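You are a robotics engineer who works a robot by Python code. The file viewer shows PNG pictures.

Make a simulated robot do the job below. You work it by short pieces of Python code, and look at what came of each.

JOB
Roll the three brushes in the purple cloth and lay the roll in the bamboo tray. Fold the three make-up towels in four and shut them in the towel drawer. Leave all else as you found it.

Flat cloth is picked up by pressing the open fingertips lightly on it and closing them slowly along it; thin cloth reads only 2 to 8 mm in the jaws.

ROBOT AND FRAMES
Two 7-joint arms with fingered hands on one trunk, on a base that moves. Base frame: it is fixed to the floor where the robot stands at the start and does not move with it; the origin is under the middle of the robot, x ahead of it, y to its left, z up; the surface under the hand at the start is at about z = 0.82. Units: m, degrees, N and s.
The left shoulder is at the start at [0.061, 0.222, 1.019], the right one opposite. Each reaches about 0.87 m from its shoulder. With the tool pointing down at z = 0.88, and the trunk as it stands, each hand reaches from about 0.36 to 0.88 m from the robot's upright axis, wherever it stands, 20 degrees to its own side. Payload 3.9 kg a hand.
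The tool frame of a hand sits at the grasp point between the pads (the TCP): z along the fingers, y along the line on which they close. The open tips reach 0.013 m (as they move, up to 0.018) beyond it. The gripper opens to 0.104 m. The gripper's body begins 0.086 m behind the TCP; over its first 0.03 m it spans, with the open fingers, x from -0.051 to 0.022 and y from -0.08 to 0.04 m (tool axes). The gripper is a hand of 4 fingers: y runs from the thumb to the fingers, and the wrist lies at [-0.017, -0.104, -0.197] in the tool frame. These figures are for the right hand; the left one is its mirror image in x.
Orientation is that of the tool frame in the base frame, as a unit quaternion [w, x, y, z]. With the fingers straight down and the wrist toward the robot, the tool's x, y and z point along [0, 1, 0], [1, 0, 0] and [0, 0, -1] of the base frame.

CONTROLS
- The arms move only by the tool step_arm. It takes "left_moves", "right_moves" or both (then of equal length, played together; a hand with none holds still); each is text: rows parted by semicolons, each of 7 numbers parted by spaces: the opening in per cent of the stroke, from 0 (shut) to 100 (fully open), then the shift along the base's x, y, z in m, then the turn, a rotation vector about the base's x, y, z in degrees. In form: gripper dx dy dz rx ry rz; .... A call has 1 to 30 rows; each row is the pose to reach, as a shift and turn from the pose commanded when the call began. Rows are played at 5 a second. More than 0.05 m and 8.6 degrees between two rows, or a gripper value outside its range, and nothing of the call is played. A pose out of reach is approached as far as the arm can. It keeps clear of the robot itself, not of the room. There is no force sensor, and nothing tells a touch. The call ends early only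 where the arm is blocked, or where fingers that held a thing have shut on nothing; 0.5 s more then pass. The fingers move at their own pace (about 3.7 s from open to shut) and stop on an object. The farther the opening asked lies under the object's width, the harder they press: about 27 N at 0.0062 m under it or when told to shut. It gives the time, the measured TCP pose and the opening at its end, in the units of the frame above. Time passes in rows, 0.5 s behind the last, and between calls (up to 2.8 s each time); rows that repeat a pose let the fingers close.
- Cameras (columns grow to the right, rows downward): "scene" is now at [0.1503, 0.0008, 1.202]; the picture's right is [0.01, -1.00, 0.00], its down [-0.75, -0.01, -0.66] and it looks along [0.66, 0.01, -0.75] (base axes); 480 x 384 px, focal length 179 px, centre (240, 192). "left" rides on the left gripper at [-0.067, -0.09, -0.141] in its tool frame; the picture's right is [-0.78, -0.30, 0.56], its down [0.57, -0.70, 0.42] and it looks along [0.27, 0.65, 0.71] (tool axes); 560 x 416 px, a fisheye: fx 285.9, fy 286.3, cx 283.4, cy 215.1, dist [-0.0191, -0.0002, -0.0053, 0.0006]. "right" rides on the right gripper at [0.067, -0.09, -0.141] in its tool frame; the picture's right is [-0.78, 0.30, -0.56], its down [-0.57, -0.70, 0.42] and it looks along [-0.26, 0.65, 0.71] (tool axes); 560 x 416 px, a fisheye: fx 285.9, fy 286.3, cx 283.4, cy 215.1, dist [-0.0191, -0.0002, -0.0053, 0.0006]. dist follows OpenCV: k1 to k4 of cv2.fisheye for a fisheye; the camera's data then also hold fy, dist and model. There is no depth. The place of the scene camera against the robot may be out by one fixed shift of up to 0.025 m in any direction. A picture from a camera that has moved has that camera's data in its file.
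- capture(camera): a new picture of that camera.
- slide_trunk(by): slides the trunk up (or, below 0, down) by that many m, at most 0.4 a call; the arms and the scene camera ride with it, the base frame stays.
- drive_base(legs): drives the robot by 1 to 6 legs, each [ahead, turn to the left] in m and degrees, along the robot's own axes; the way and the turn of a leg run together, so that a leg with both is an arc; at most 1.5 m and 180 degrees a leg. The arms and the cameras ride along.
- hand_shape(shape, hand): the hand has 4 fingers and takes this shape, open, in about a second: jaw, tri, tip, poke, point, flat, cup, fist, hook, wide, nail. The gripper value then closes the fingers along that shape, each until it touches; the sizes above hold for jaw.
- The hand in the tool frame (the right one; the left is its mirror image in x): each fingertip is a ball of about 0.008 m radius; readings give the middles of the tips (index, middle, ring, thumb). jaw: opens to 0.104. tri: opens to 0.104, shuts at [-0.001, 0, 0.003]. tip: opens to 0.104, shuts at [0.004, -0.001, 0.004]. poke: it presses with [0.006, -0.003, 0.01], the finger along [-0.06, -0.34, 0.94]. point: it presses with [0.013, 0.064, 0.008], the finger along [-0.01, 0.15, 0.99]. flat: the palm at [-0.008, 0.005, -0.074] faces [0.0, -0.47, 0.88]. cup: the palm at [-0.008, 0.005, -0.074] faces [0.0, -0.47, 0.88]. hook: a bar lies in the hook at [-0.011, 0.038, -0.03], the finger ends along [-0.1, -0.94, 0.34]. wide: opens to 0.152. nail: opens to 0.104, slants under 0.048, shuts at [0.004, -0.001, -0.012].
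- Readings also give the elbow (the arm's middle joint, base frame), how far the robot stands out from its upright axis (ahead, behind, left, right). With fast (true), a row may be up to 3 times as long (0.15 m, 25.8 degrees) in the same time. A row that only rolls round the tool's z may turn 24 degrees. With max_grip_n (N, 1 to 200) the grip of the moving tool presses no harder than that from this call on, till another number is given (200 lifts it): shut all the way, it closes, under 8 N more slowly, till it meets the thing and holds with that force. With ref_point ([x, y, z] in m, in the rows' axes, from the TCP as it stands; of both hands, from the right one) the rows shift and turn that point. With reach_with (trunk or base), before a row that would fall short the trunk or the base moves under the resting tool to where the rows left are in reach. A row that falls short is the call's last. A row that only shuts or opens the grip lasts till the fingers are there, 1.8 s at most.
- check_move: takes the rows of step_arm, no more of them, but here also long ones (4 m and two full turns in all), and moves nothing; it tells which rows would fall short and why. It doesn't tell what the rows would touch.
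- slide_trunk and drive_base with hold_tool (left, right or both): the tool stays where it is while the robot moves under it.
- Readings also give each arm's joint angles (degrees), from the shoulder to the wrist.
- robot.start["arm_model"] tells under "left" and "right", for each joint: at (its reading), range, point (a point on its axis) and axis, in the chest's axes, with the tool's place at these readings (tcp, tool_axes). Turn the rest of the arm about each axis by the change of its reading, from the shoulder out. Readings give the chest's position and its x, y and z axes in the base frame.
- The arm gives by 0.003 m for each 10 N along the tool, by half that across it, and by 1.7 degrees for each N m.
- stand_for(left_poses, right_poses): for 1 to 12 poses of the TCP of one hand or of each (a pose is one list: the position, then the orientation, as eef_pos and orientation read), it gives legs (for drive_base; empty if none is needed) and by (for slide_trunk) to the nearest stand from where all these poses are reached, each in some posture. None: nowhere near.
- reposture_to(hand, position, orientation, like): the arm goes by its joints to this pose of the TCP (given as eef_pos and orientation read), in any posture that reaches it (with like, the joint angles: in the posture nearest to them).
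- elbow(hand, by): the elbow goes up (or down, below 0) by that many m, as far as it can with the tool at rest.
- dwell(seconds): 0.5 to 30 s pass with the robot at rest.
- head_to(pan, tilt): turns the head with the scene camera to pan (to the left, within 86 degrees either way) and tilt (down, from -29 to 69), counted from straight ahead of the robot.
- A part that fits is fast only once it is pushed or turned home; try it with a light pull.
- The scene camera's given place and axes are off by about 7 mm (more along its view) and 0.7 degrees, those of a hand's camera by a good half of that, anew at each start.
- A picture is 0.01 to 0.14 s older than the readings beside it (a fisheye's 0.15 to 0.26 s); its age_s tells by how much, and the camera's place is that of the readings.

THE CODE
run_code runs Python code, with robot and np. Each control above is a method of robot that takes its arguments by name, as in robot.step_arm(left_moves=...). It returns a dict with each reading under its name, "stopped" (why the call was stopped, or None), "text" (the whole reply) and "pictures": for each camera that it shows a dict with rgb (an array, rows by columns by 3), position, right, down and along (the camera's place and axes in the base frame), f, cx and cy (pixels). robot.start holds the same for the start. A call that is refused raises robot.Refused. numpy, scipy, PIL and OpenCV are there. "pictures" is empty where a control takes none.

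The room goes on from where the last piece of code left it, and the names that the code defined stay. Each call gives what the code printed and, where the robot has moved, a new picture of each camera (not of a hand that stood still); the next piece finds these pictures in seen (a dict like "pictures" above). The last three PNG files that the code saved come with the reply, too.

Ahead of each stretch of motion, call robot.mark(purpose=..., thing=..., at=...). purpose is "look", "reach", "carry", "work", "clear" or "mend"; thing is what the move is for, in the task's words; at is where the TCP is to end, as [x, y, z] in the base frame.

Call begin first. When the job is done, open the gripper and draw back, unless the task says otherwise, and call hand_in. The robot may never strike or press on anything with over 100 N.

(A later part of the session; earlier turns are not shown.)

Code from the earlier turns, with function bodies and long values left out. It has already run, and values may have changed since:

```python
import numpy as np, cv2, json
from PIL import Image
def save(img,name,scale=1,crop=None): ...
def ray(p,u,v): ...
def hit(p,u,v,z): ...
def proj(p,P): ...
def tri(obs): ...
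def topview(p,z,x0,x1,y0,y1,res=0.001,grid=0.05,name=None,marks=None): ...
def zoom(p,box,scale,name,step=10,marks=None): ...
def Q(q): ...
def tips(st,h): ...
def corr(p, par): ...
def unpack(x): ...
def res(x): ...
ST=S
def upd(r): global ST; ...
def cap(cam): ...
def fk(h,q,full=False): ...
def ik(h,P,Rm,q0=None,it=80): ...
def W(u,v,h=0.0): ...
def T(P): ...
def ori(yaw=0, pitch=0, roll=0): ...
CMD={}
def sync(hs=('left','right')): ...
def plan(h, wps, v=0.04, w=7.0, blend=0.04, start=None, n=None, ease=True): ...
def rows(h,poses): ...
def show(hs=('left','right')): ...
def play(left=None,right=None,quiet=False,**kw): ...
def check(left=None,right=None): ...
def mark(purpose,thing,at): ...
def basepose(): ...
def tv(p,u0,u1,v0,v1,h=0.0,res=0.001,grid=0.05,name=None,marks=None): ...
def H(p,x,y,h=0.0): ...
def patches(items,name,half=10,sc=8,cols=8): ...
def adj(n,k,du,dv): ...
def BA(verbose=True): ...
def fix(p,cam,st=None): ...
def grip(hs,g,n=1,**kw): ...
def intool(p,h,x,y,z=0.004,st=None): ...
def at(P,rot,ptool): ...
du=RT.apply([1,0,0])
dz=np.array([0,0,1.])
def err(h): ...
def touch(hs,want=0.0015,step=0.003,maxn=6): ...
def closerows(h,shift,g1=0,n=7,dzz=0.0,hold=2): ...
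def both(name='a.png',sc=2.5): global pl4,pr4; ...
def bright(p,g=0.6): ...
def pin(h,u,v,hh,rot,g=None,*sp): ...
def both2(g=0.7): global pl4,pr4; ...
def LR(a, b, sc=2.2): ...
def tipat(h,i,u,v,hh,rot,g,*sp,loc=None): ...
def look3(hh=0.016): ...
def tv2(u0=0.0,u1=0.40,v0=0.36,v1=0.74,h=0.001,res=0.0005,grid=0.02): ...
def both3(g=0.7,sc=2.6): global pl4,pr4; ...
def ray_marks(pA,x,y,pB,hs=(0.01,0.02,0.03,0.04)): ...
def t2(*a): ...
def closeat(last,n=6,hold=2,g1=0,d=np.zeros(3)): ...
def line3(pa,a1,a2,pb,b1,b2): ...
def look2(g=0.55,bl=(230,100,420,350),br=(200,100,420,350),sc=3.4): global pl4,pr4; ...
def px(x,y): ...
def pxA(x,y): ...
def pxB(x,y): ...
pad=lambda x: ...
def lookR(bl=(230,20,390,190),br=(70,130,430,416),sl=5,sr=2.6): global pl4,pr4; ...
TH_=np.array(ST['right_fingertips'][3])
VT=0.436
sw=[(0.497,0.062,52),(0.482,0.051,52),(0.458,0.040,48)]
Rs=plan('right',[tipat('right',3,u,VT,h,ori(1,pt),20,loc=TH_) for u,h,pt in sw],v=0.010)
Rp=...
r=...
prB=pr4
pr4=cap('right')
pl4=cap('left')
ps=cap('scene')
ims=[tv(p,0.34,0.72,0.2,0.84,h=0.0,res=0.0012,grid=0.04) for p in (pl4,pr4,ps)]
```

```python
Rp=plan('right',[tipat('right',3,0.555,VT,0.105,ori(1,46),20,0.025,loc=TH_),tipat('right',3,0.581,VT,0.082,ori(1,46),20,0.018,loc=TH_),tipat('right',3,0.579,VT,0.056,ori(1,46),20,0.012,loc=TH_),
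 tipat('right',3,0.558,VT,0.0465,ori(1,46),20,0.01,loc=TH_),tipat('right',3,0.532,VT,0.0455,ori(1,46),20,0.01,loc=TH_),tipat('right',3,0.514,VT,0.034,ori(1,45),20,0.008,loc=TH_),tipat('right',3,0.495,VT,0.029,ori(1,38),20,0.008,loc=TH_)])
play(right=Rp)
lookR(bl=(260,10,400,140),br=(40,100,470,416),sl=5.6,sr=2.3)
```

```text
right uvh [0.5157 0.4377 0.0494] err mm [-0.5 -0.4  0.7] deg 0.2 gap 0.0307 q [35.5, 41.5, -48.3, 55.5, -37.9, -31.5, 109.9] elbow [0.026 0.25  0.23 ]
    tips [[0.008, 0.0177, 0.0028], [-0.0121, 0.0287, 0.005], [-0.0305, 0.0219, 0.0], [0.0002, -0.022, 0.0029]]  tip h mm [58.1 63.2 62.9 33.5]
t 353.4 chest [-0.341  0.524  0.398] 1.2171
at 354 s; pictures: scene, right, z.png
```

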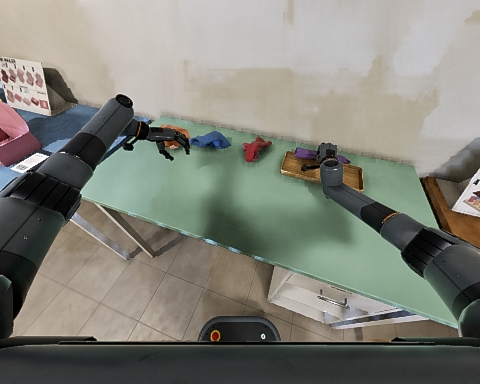

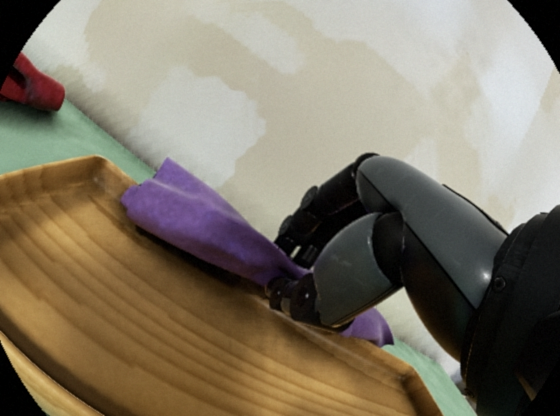

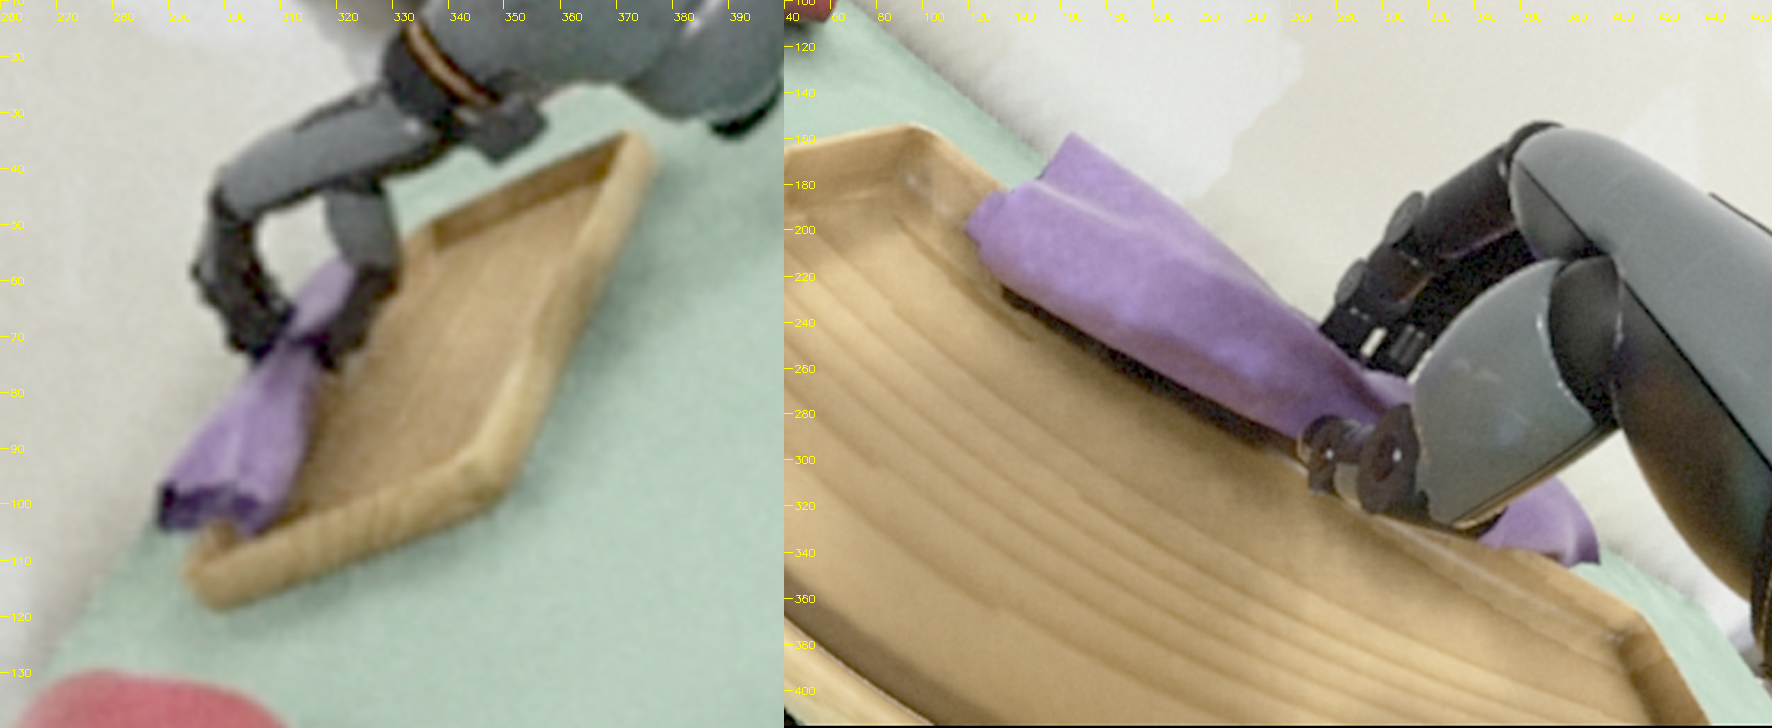

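```python
ps=cap('scene'); zoom(bright(ps,0.7),(270,130,380,205),12,'z3.png',10)
print('far-left',H(pr4,100,154,0.028).round(3),'far-right',H(pr4,412,365,0.028).round(3))
print('left cam corners',[H(pl4,x,y,0.025).round(3) for x,y in [(293,108),(346,92),(372,34)]])
ims=[tv(p,0.34,0.66,0.2,0.64,h=0.028,res=0.0008,grid=0.04) for p in (pl4,pr4,ps)]
Image.fromarray(np.hstack(ims)).save('t0.png')
zoom(bright(pr4,0.5),(200,200,430,400),5,'z.png',20)
print(T(tips(ST,'right')).round(4)); print(ST['text'][:100])
```

```text
far-left [0.545 0.589 0.028] far-right [0.536 0.246 0.028]
left cam corners [array([0.53 , 0.559, 0.025]), array([0.372, 0.591, 0.025]), array([0.377, 0.259, 0.025])]
[[0.5313 0.4459 0.0581]
 [0.5416 0.426  0.0632]
 [0.5334 0.4075 0.0629]
 [0.5002 0.4377 0.0335]]
time_s: 353.4
left_eef_pos: [0.7896, 0.7597, 0.9193]
left_orientation: [0.127, 0.956, 0.261, 0.036]
at 354 s; pictures: z3.png, t0.png, z.png
```

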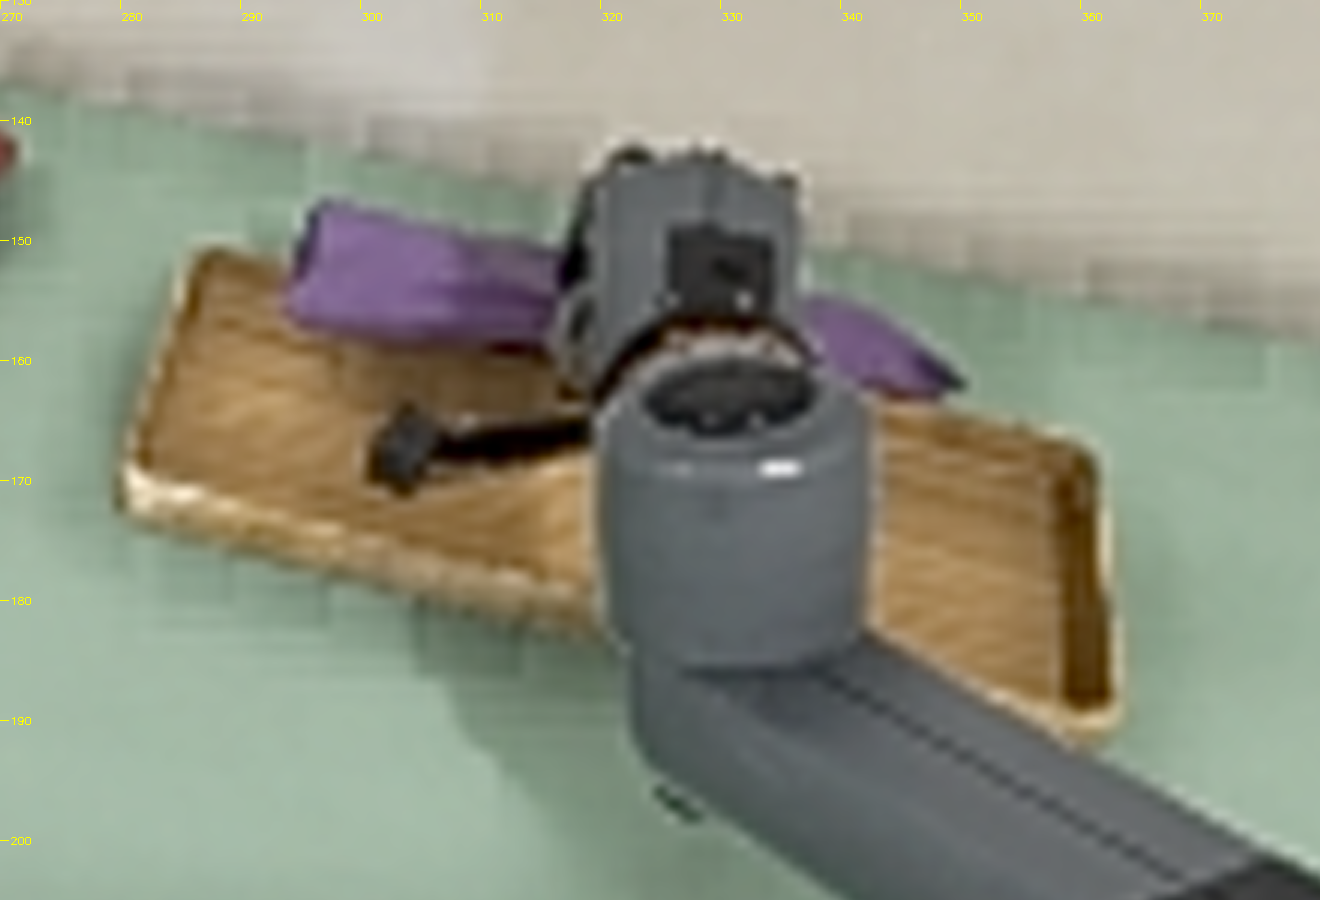

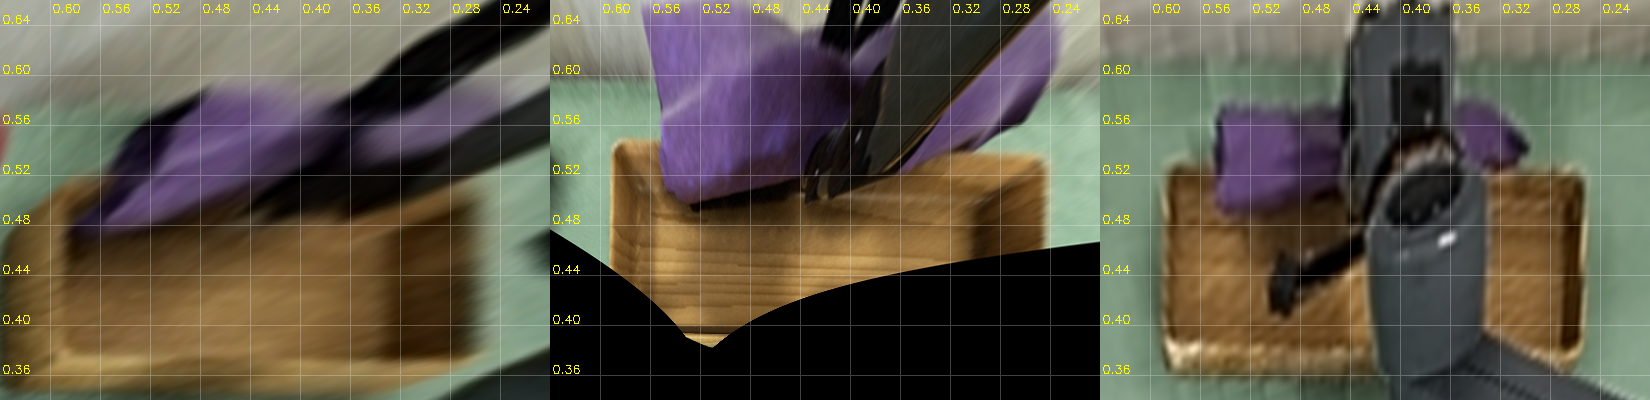

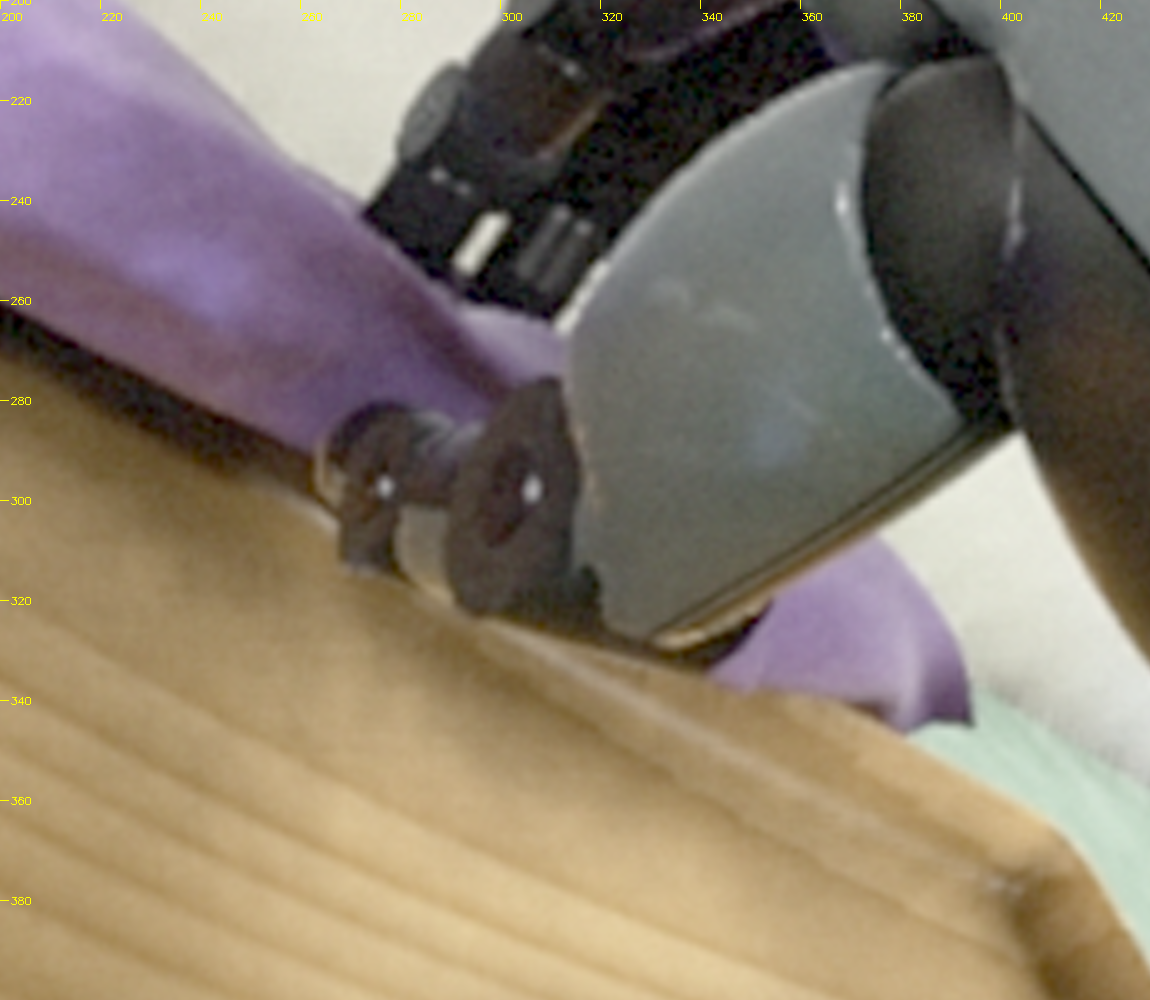

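```python
print('tray corner',t2((pr4,100,154),(pl4,293,110)),t2((pr4,100,154),(ps,286.5,151)))
print('far fold',t2((pr4,165,159),(pl4,288.5,97)),t2((pr4,165,159),(ps,296.5,146.7)))
print('near loop',t2((pr4,120,195),(pl4,306,103)),t2((pr4,120,195),(ps,293.5,155)))
print('right tip',t2((pr4,394,344),(ps,350.5,162)))
print('right top',t2((pr4,372,306),(ps,341,155)))
a=zoom(bright(pl4,0.5),(280,35,350,120),11,None,10,marks=[proj(pl4,t) for t in tips(ST,'right')]); b=zoom(bright(pr4,0.5),(110,140,330,330),4.9,None,20,marks=[proj(pr4,t) for t in tips(ST,'right')])
hh=max(a.shape[0],b.shape[0]); pad=lambda x:np.pad(x,((0,hh-x.shape[0]),(0,0),(0,0)))
Image.fromarray(np.hstack([pad(a),pad(b)])).save('z.png')
```

```text
tray corner (array([0.5184, 0.578 , 0.0332]), array([[-5. ,  6.5],
       [-2. , -1.3]])) (array([0.5232, 0.5829, 0.0325]), array([[-6.8,  2.6],
       [ 0.8, -0.8]]))
far fold (array([0.5341, 0.5414, 0.0529]), array([[-4.8,  5.5],
       [-1.5, -1.3]])) (array([0.5352, 0.5435, 0.0558]), array([[-4.3, -0.3],
       [ 0.6, -0.2]]))
near loop (array([0.5029, 0.547 , 0.0251]), array([[-7.2, 10.2],
       [-2.8, -1.7]])) (array([0.5026, 0.5476, 0.0311]), array([[-3.9,  1.4],
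       [ 0.4, -0.4]]))
right tip (array([0.5276, 0.3027, 0.0402]), array([[-0.2,  1.7],
       [-0. , -0.4]]))
right top (array([0.5366, 0.3497, 0.0575]), array([[-0. , -0.1],
       [ 0. ,  0. ]]))
at 354 s; pictures: z.png
```

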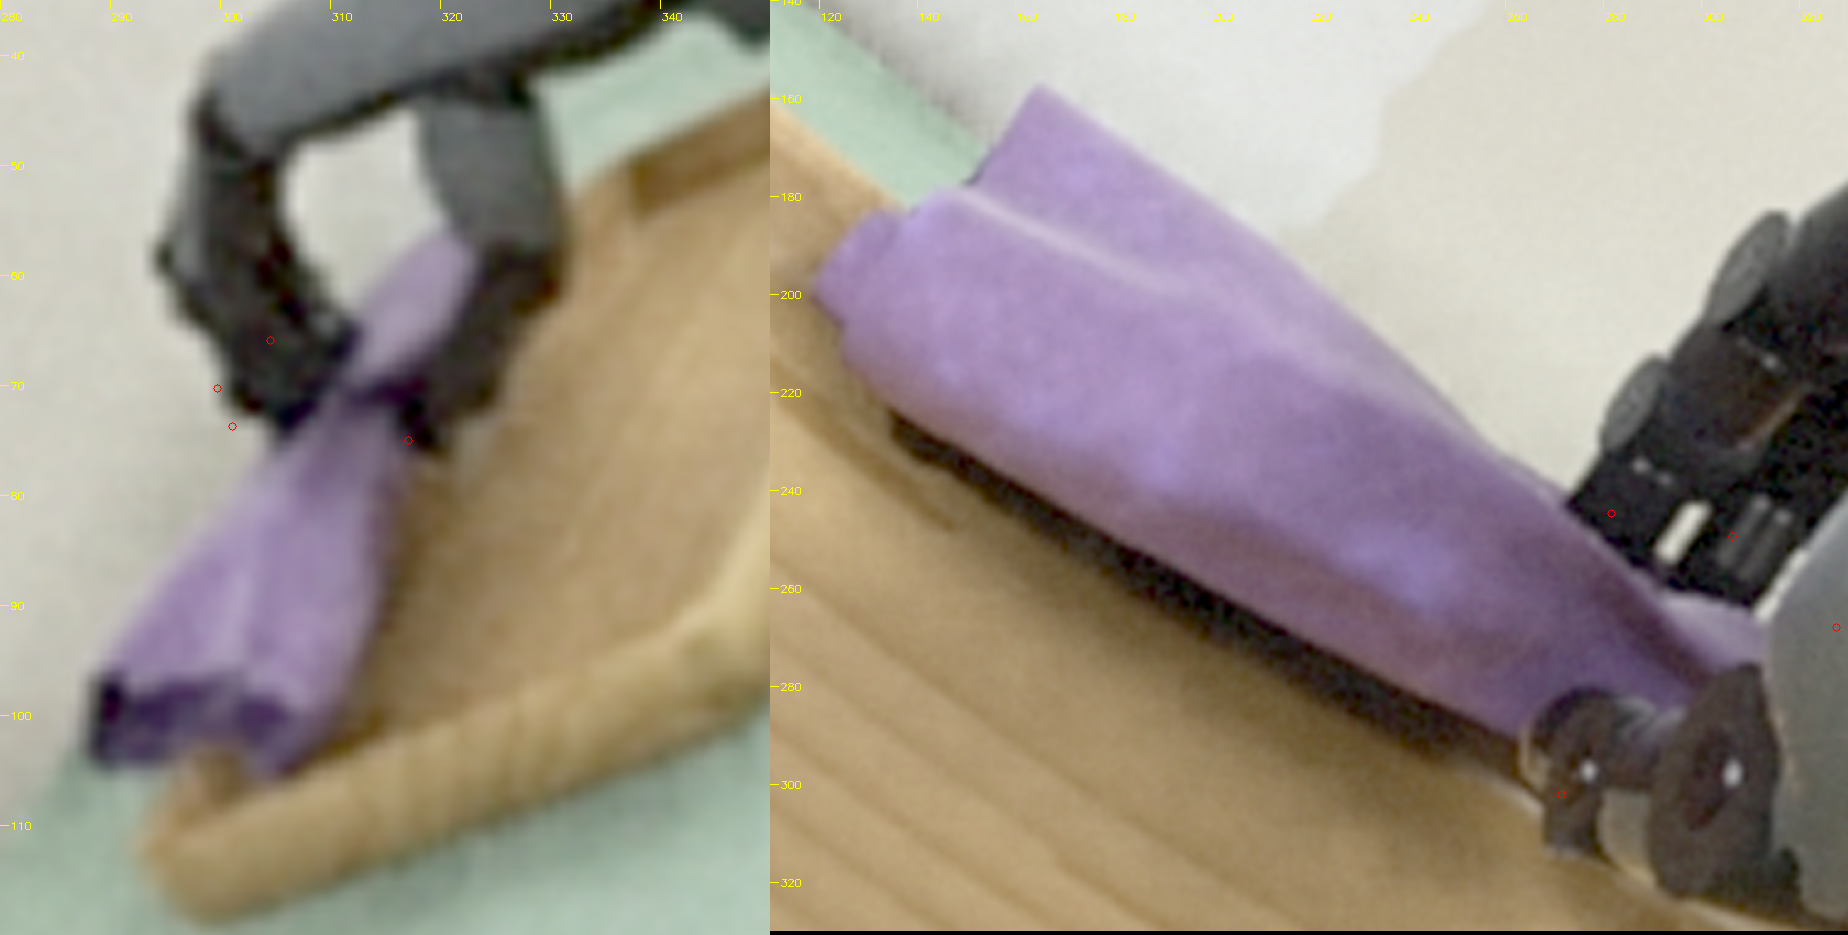

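```python
mark('mend','the roll',W(0.532,0.434,0.044))
Rp=plan('right',[(W(0.523,0.437,0.053),ori(2,34),42,0.006),(W(0.532,0.435,0.050),ori(3,23),62,0.006),(W(0.532,0.434,0.044),ori(4,18),62,0.004)],w=5)
r=check(right=Rp)
if 'every row' in r['text']:
    play(right=Rp)
    lookR(bl=(270,10,390,130),br=(80,120,440,400),sl=6.5,sr=2.8)
```

```text
check: every row is in reach
right fingertips at the last pose, as now bent (base frame): [[0.994, 0.171, 0.865], [0.995, 0.152, 0.866], [0.993, 0.132, 0.869], [0.969, 0.167, 0.859]]
right uvh [0.5323 0.4337 0.0441] err mm [ 0.3 -0.3  0.1] deg 0.2 gap 0.0624 q [49.9, 45.3, -63.1, 53.5, 19.0, -30.3, 72.1] elbow [0.065 0.265 0.284]
    tips [[0.0094, 0.0388, 0.0042], [-0.0108, 0.0403, 0.0048], [-0.033, 0.0395, -0.0002], [-0.0003, -0.0405, 0.0028]]  tip h mm [52.  51.8 56.3 29. ]
t 356.3 chest [-0.341  0.524  0.399] 1.2178
at 356 s; pictures: scene, right, z.png
```

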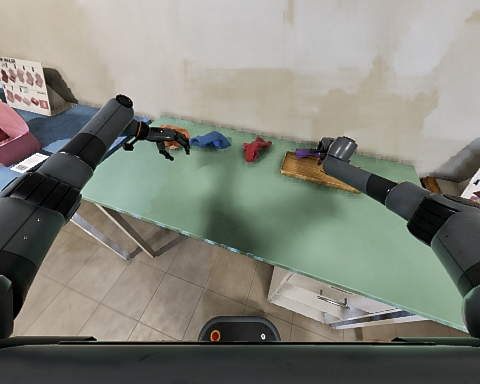

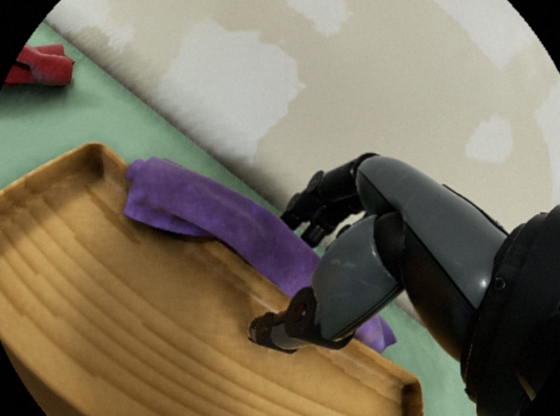

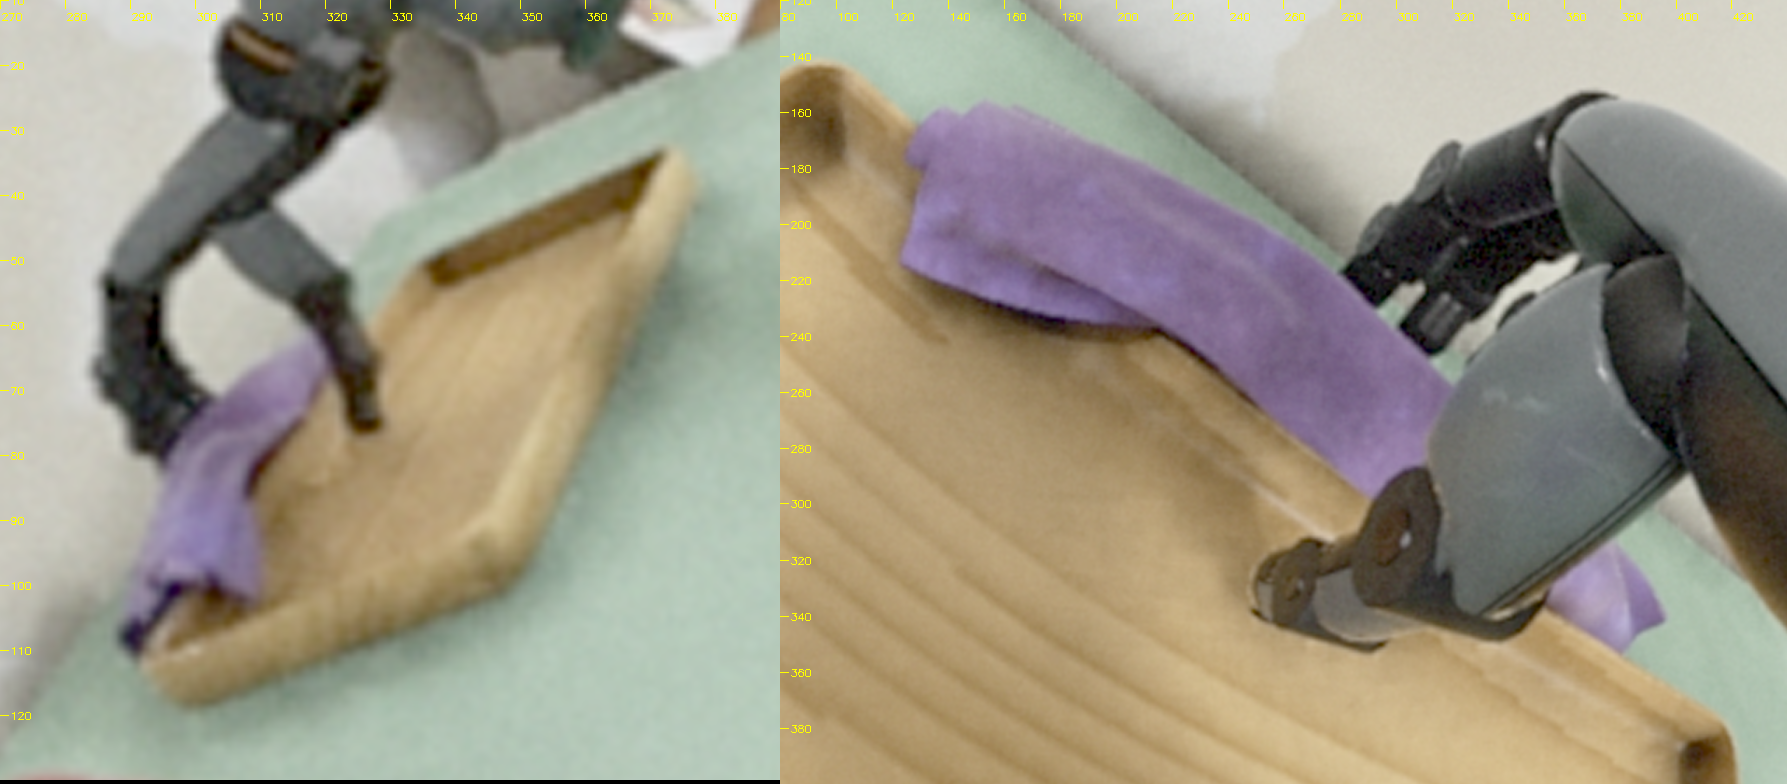

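```python
ps=cap('scene'); zoom(bright(ps,0.7),(270,130,380,205),12,'z3.png',10)
a=zoom(bright(pl4,0.45),(280,45,340,120),12,None,10,marks=[proj(pl4,t) for t in tips(ST,'right')]); b=zoom(bright(pr4,0.5),(90,130,420,380),3.6,None,20,marks=[proj(pr4,t) for t in tips(ST,'right')])
hh=max(a.shape[0],b.shape[0]); pad=lambda x:np.pad(x,((0,hh-x.shape[0]),(0,0),(0,0)))
Image.fromarray(np.hstack([pad(a),pad(b)])).save('z.png')
ims=[tv(pr4,0.44,0.66,0.22,0.62,h=h,res=0.0005,grid=0.02) for h in (0.028,0.045)]
Image.fromarray(np.hstack(ims)).save('t0.png')
print(T(pr4['position']).round(3),T(tips(ST,'right')).round(4))
```

```text
[0.399 0.492 0.151] [[0.5698 0.4457 0.052 ]
 [0.5728 0.4256 0.0518]
 [0.572  0.4033 0.0563]
 [0.4947 0.4309 0.029 ]]
at 356 s; pictures: z3.png, z.png, t0.png
```

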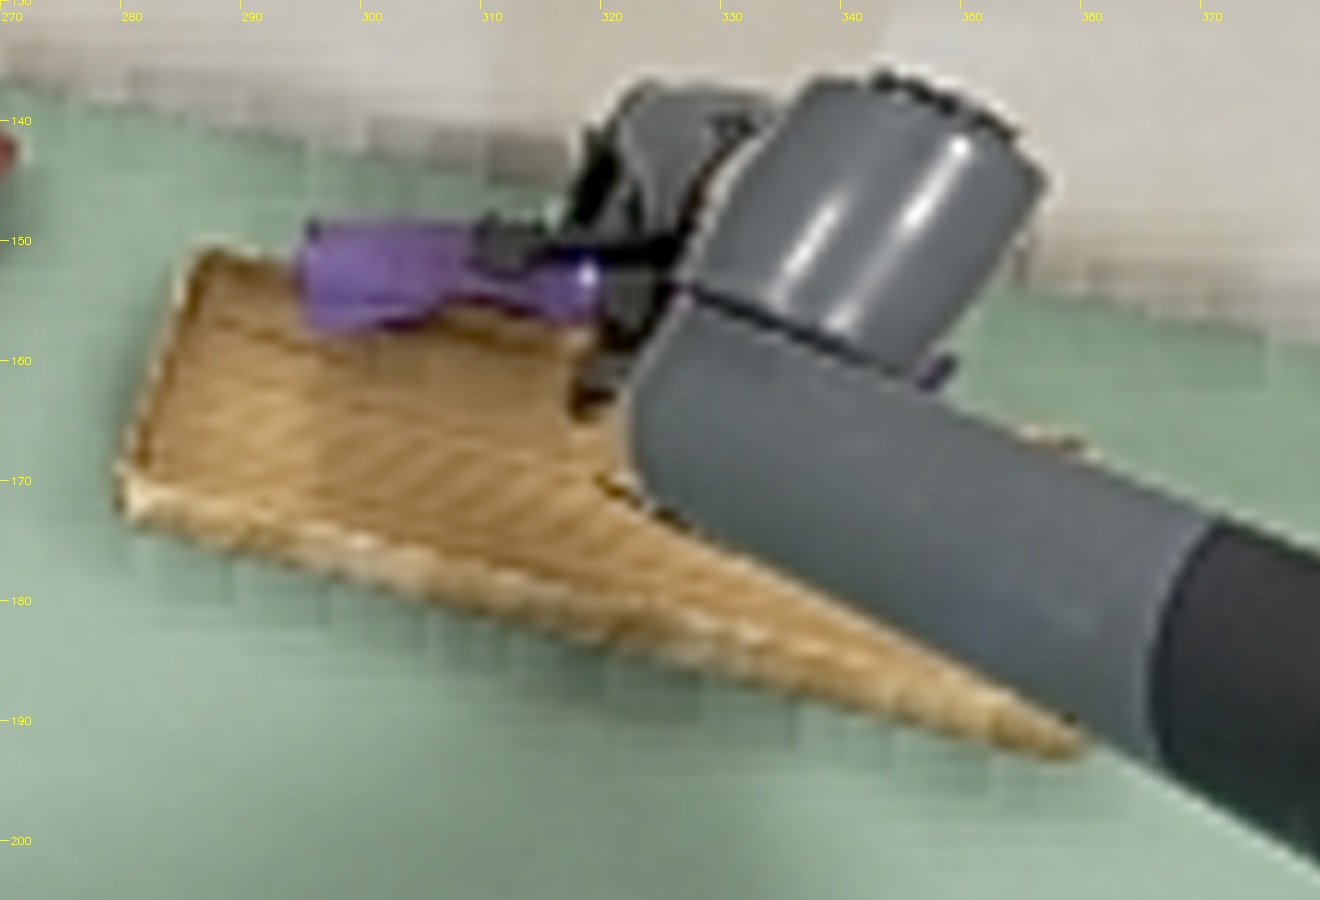

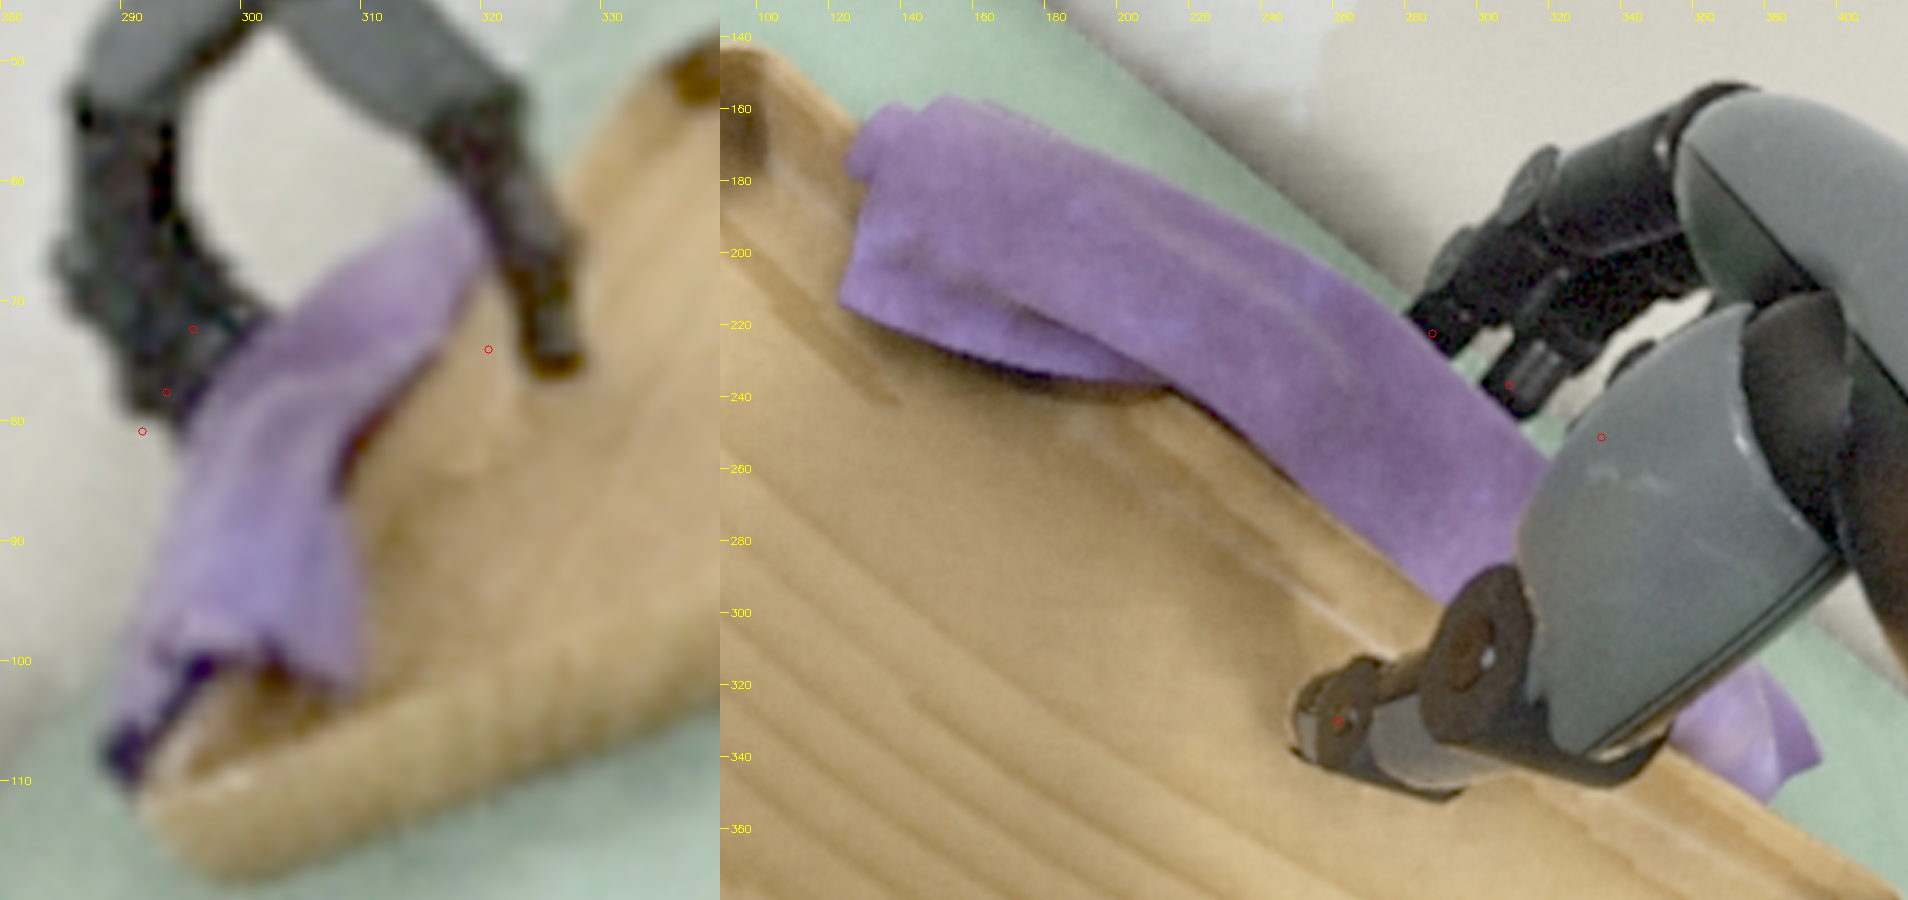

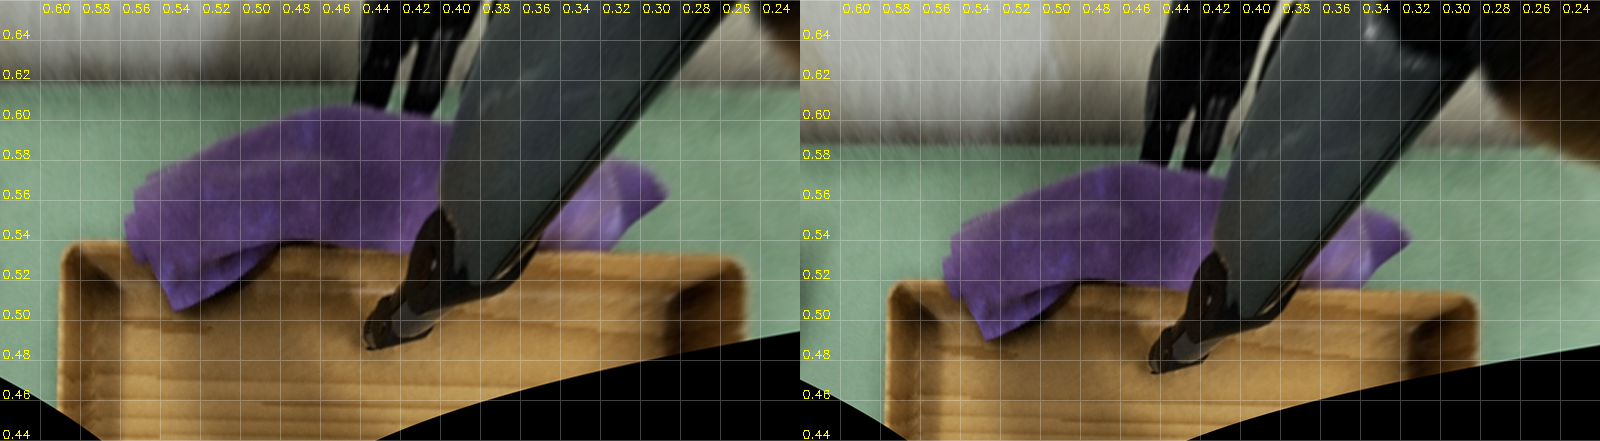

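```python
mark('mend','the roll',W(0.557,0.434,0.049))
p0=T(CMD['right'][0]); rr=ori(3,16); out=[]
for k,g in enumerate([55,47,39,31,24,17,11,5,0]):
    y=(0.016+0.104*g/100)/2
    u=min(0.574-y*np.cos(np.radians(16)),0.560); out.append((W(u,0.432,min(0.0455+0.0012*k,0.049)),rr,g))
r=check(right=out)
if 'every row' in r['text']:
    play(right=out+[out[-1]],max_grip_n=9)
    lookR(bl=(270,10,390,130),br=(80,120,440,400),sl=6.5,sr=2.8)
```

```text
check: every row is in reach
right fingertips at the last pose, as now bent (base frame): [[1.046, 0.164, 0.875], [1.045, 0.143, 0.875], [1.041, 0.121, 0.879], [0.968, 0.163, 0.854]]
right uvh [0.5599 0.4319 0.0498] err mm [-0.1 -0.1  0.8] deg 0.2 gap 0.0168 q [56.9, 38.5, -66.3, 38.3, 32.1, -26.8, 61.1] elbow [0.08  0.312 0.295]
    tips [[0.0079, 0.0161, 0.0045], [-0.0107, 0.0153, 0.0038], [-0.0303, 0.0122, 0.0002], [-0.0009, -0.0154, 0.0022]]  tip h mm [49.9 50.3 52.9 43.4]
t 359.1 chest [-0.341  0.524  0.399] 1.2178
at 360 s; pictures: scene, right, z.png
```

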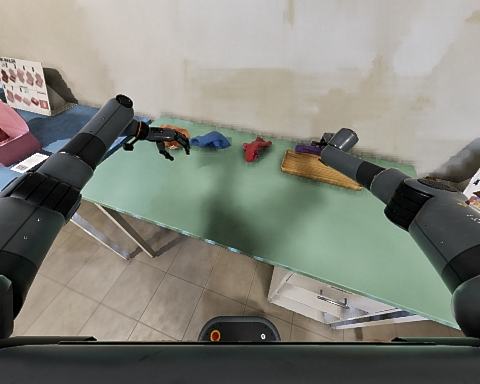

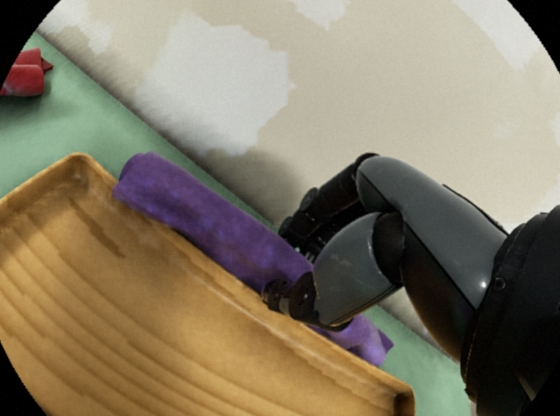

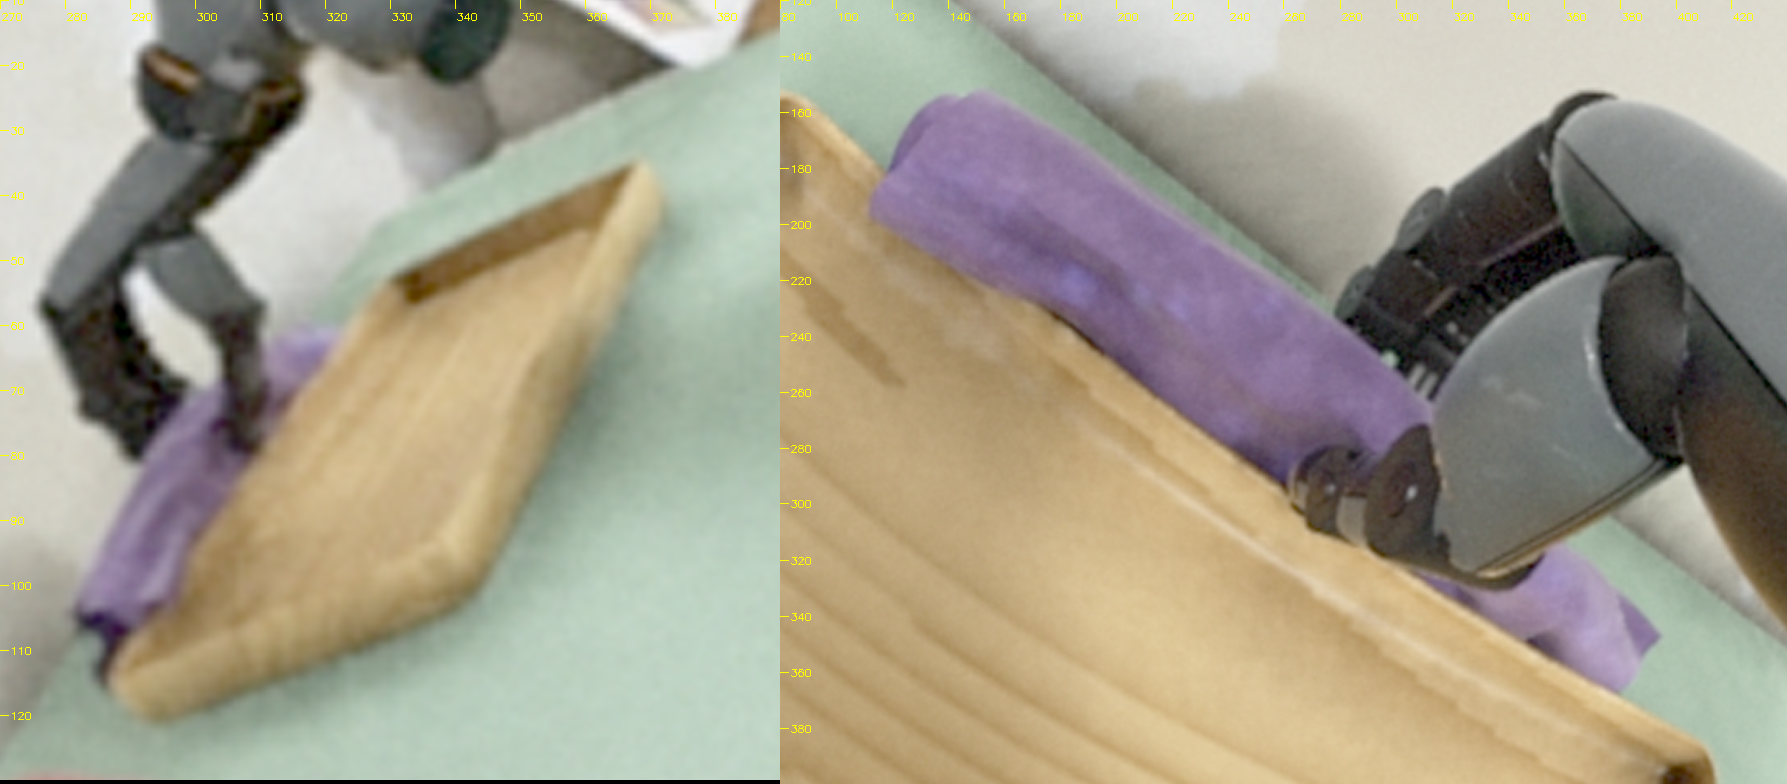

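```python
mark('carry','the roll to the bamboo tray',W(0.555,0.432,0.095))
p=CMD['right'][0]
play(right=plan('right',[(p+0.012*dz,None,0,0.005),(p+0.046*dz-0.002*du,None,0,0.009)]))
lookR(bl=(260,10,380,130),br=(80,120,440,400),sl=6.5,sr=2.8)
print('tray FL',[H(pr4,x,y,0.028).round(3) for x,y in [(95,190)]])
```

```text
right uvh [0.5584 0.4314 0.095 ] err mm [ 0.4 -0.6  0. ] deg 0.2 gap 0.0147 q [57.3, 45.1, -63.6, 49.7, 33.3, -33.6, 59.9] elbow [0.081 0.282 0.313]
    tips [[0.0075, 0.0148, 0.004], [-0.011, 0.0123, 0.0039], [-0.0302, 0.0111, 0.001], [0.0013, -0.016, 0.0015]]  tip h mm [95.3 94.6 97.  89.1]
t 363.2 chest [-0.341  0.524  0.399] 1.2178
tray FL [array([0.573, 0.579, 0.028])]
at 365 s; pictures: scene, right, z.png
```

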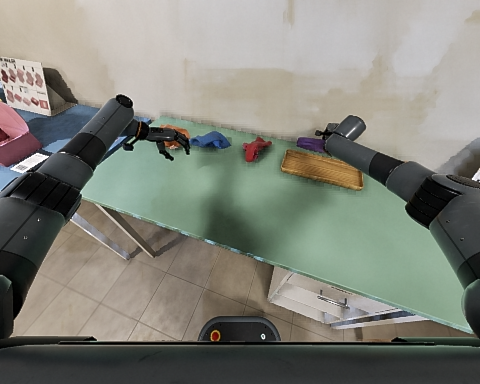

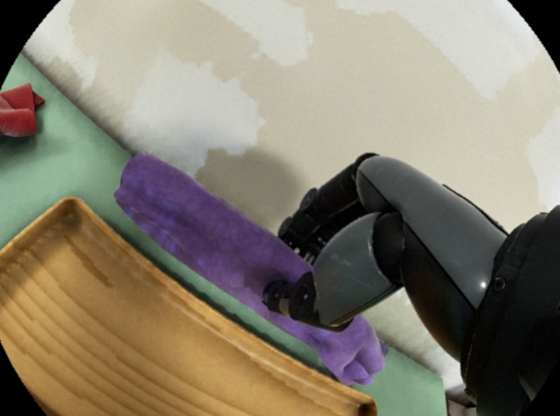

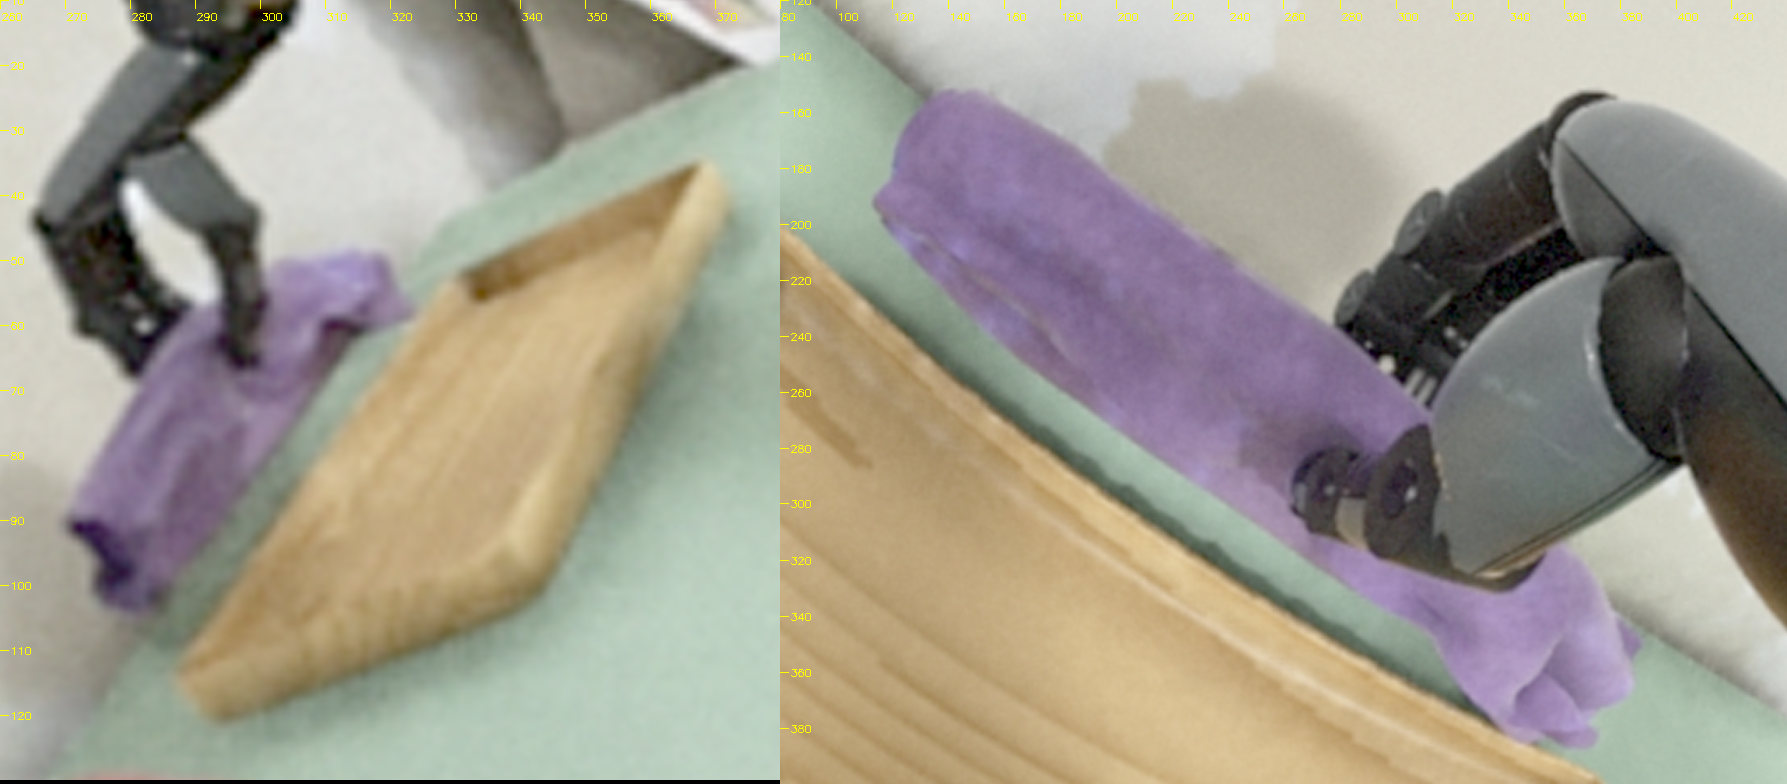

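```python
mark('carry','the roll to the bamboo tray',W(0.458,0.428,0.035))
Rp=plan('right',[(W(0.552,0.431,0.108),ori(2,16),0,0.012),(W(0.508,0.429,0.104),ori(1,16),0,0.015),(W(0.500,0.428,0.064),ori(1,18),0,0.012),(W(0.486,0.428,0.052),ori(1,24),0,0.007),(W(0.468,0.428,0.041),ori(1,31),0,0.007),(W(0.455,0.428,0.0355),ori(1,35),0,0.006)])
play(right=Rp)
lookR(bl=(270,10,390,130),br=(60,120,440,400),sl=6.5,sr=2.7)
```

```text
STOPPED stopped in row 1 (right hand): the held thing left the tool; the commanded pose is now the measured one
right uvh [0.5568 0.4311 0.0972] err mm [101.8   3.1  61.7] deg 19.2 gap 0.0 q [57.0, 45.7, -63.4, 50.8, 32.9, -34.2, 60.2] elbow [0.081 0.279 0.314]
    tips [[0.007, 0.0057, 0.0059], [-0.0112, 0.0044, 0.0046], [-0.0298, 0.0046, -0.0001], [0.0004, -0.0062, 0.0024]]  tip h mm [93.1 94.  98.5 93.2]
t 366.0 chest [-0.341  0.524  0.399] 1.2178
at 366 s; pictures: scene, right, z.png
```

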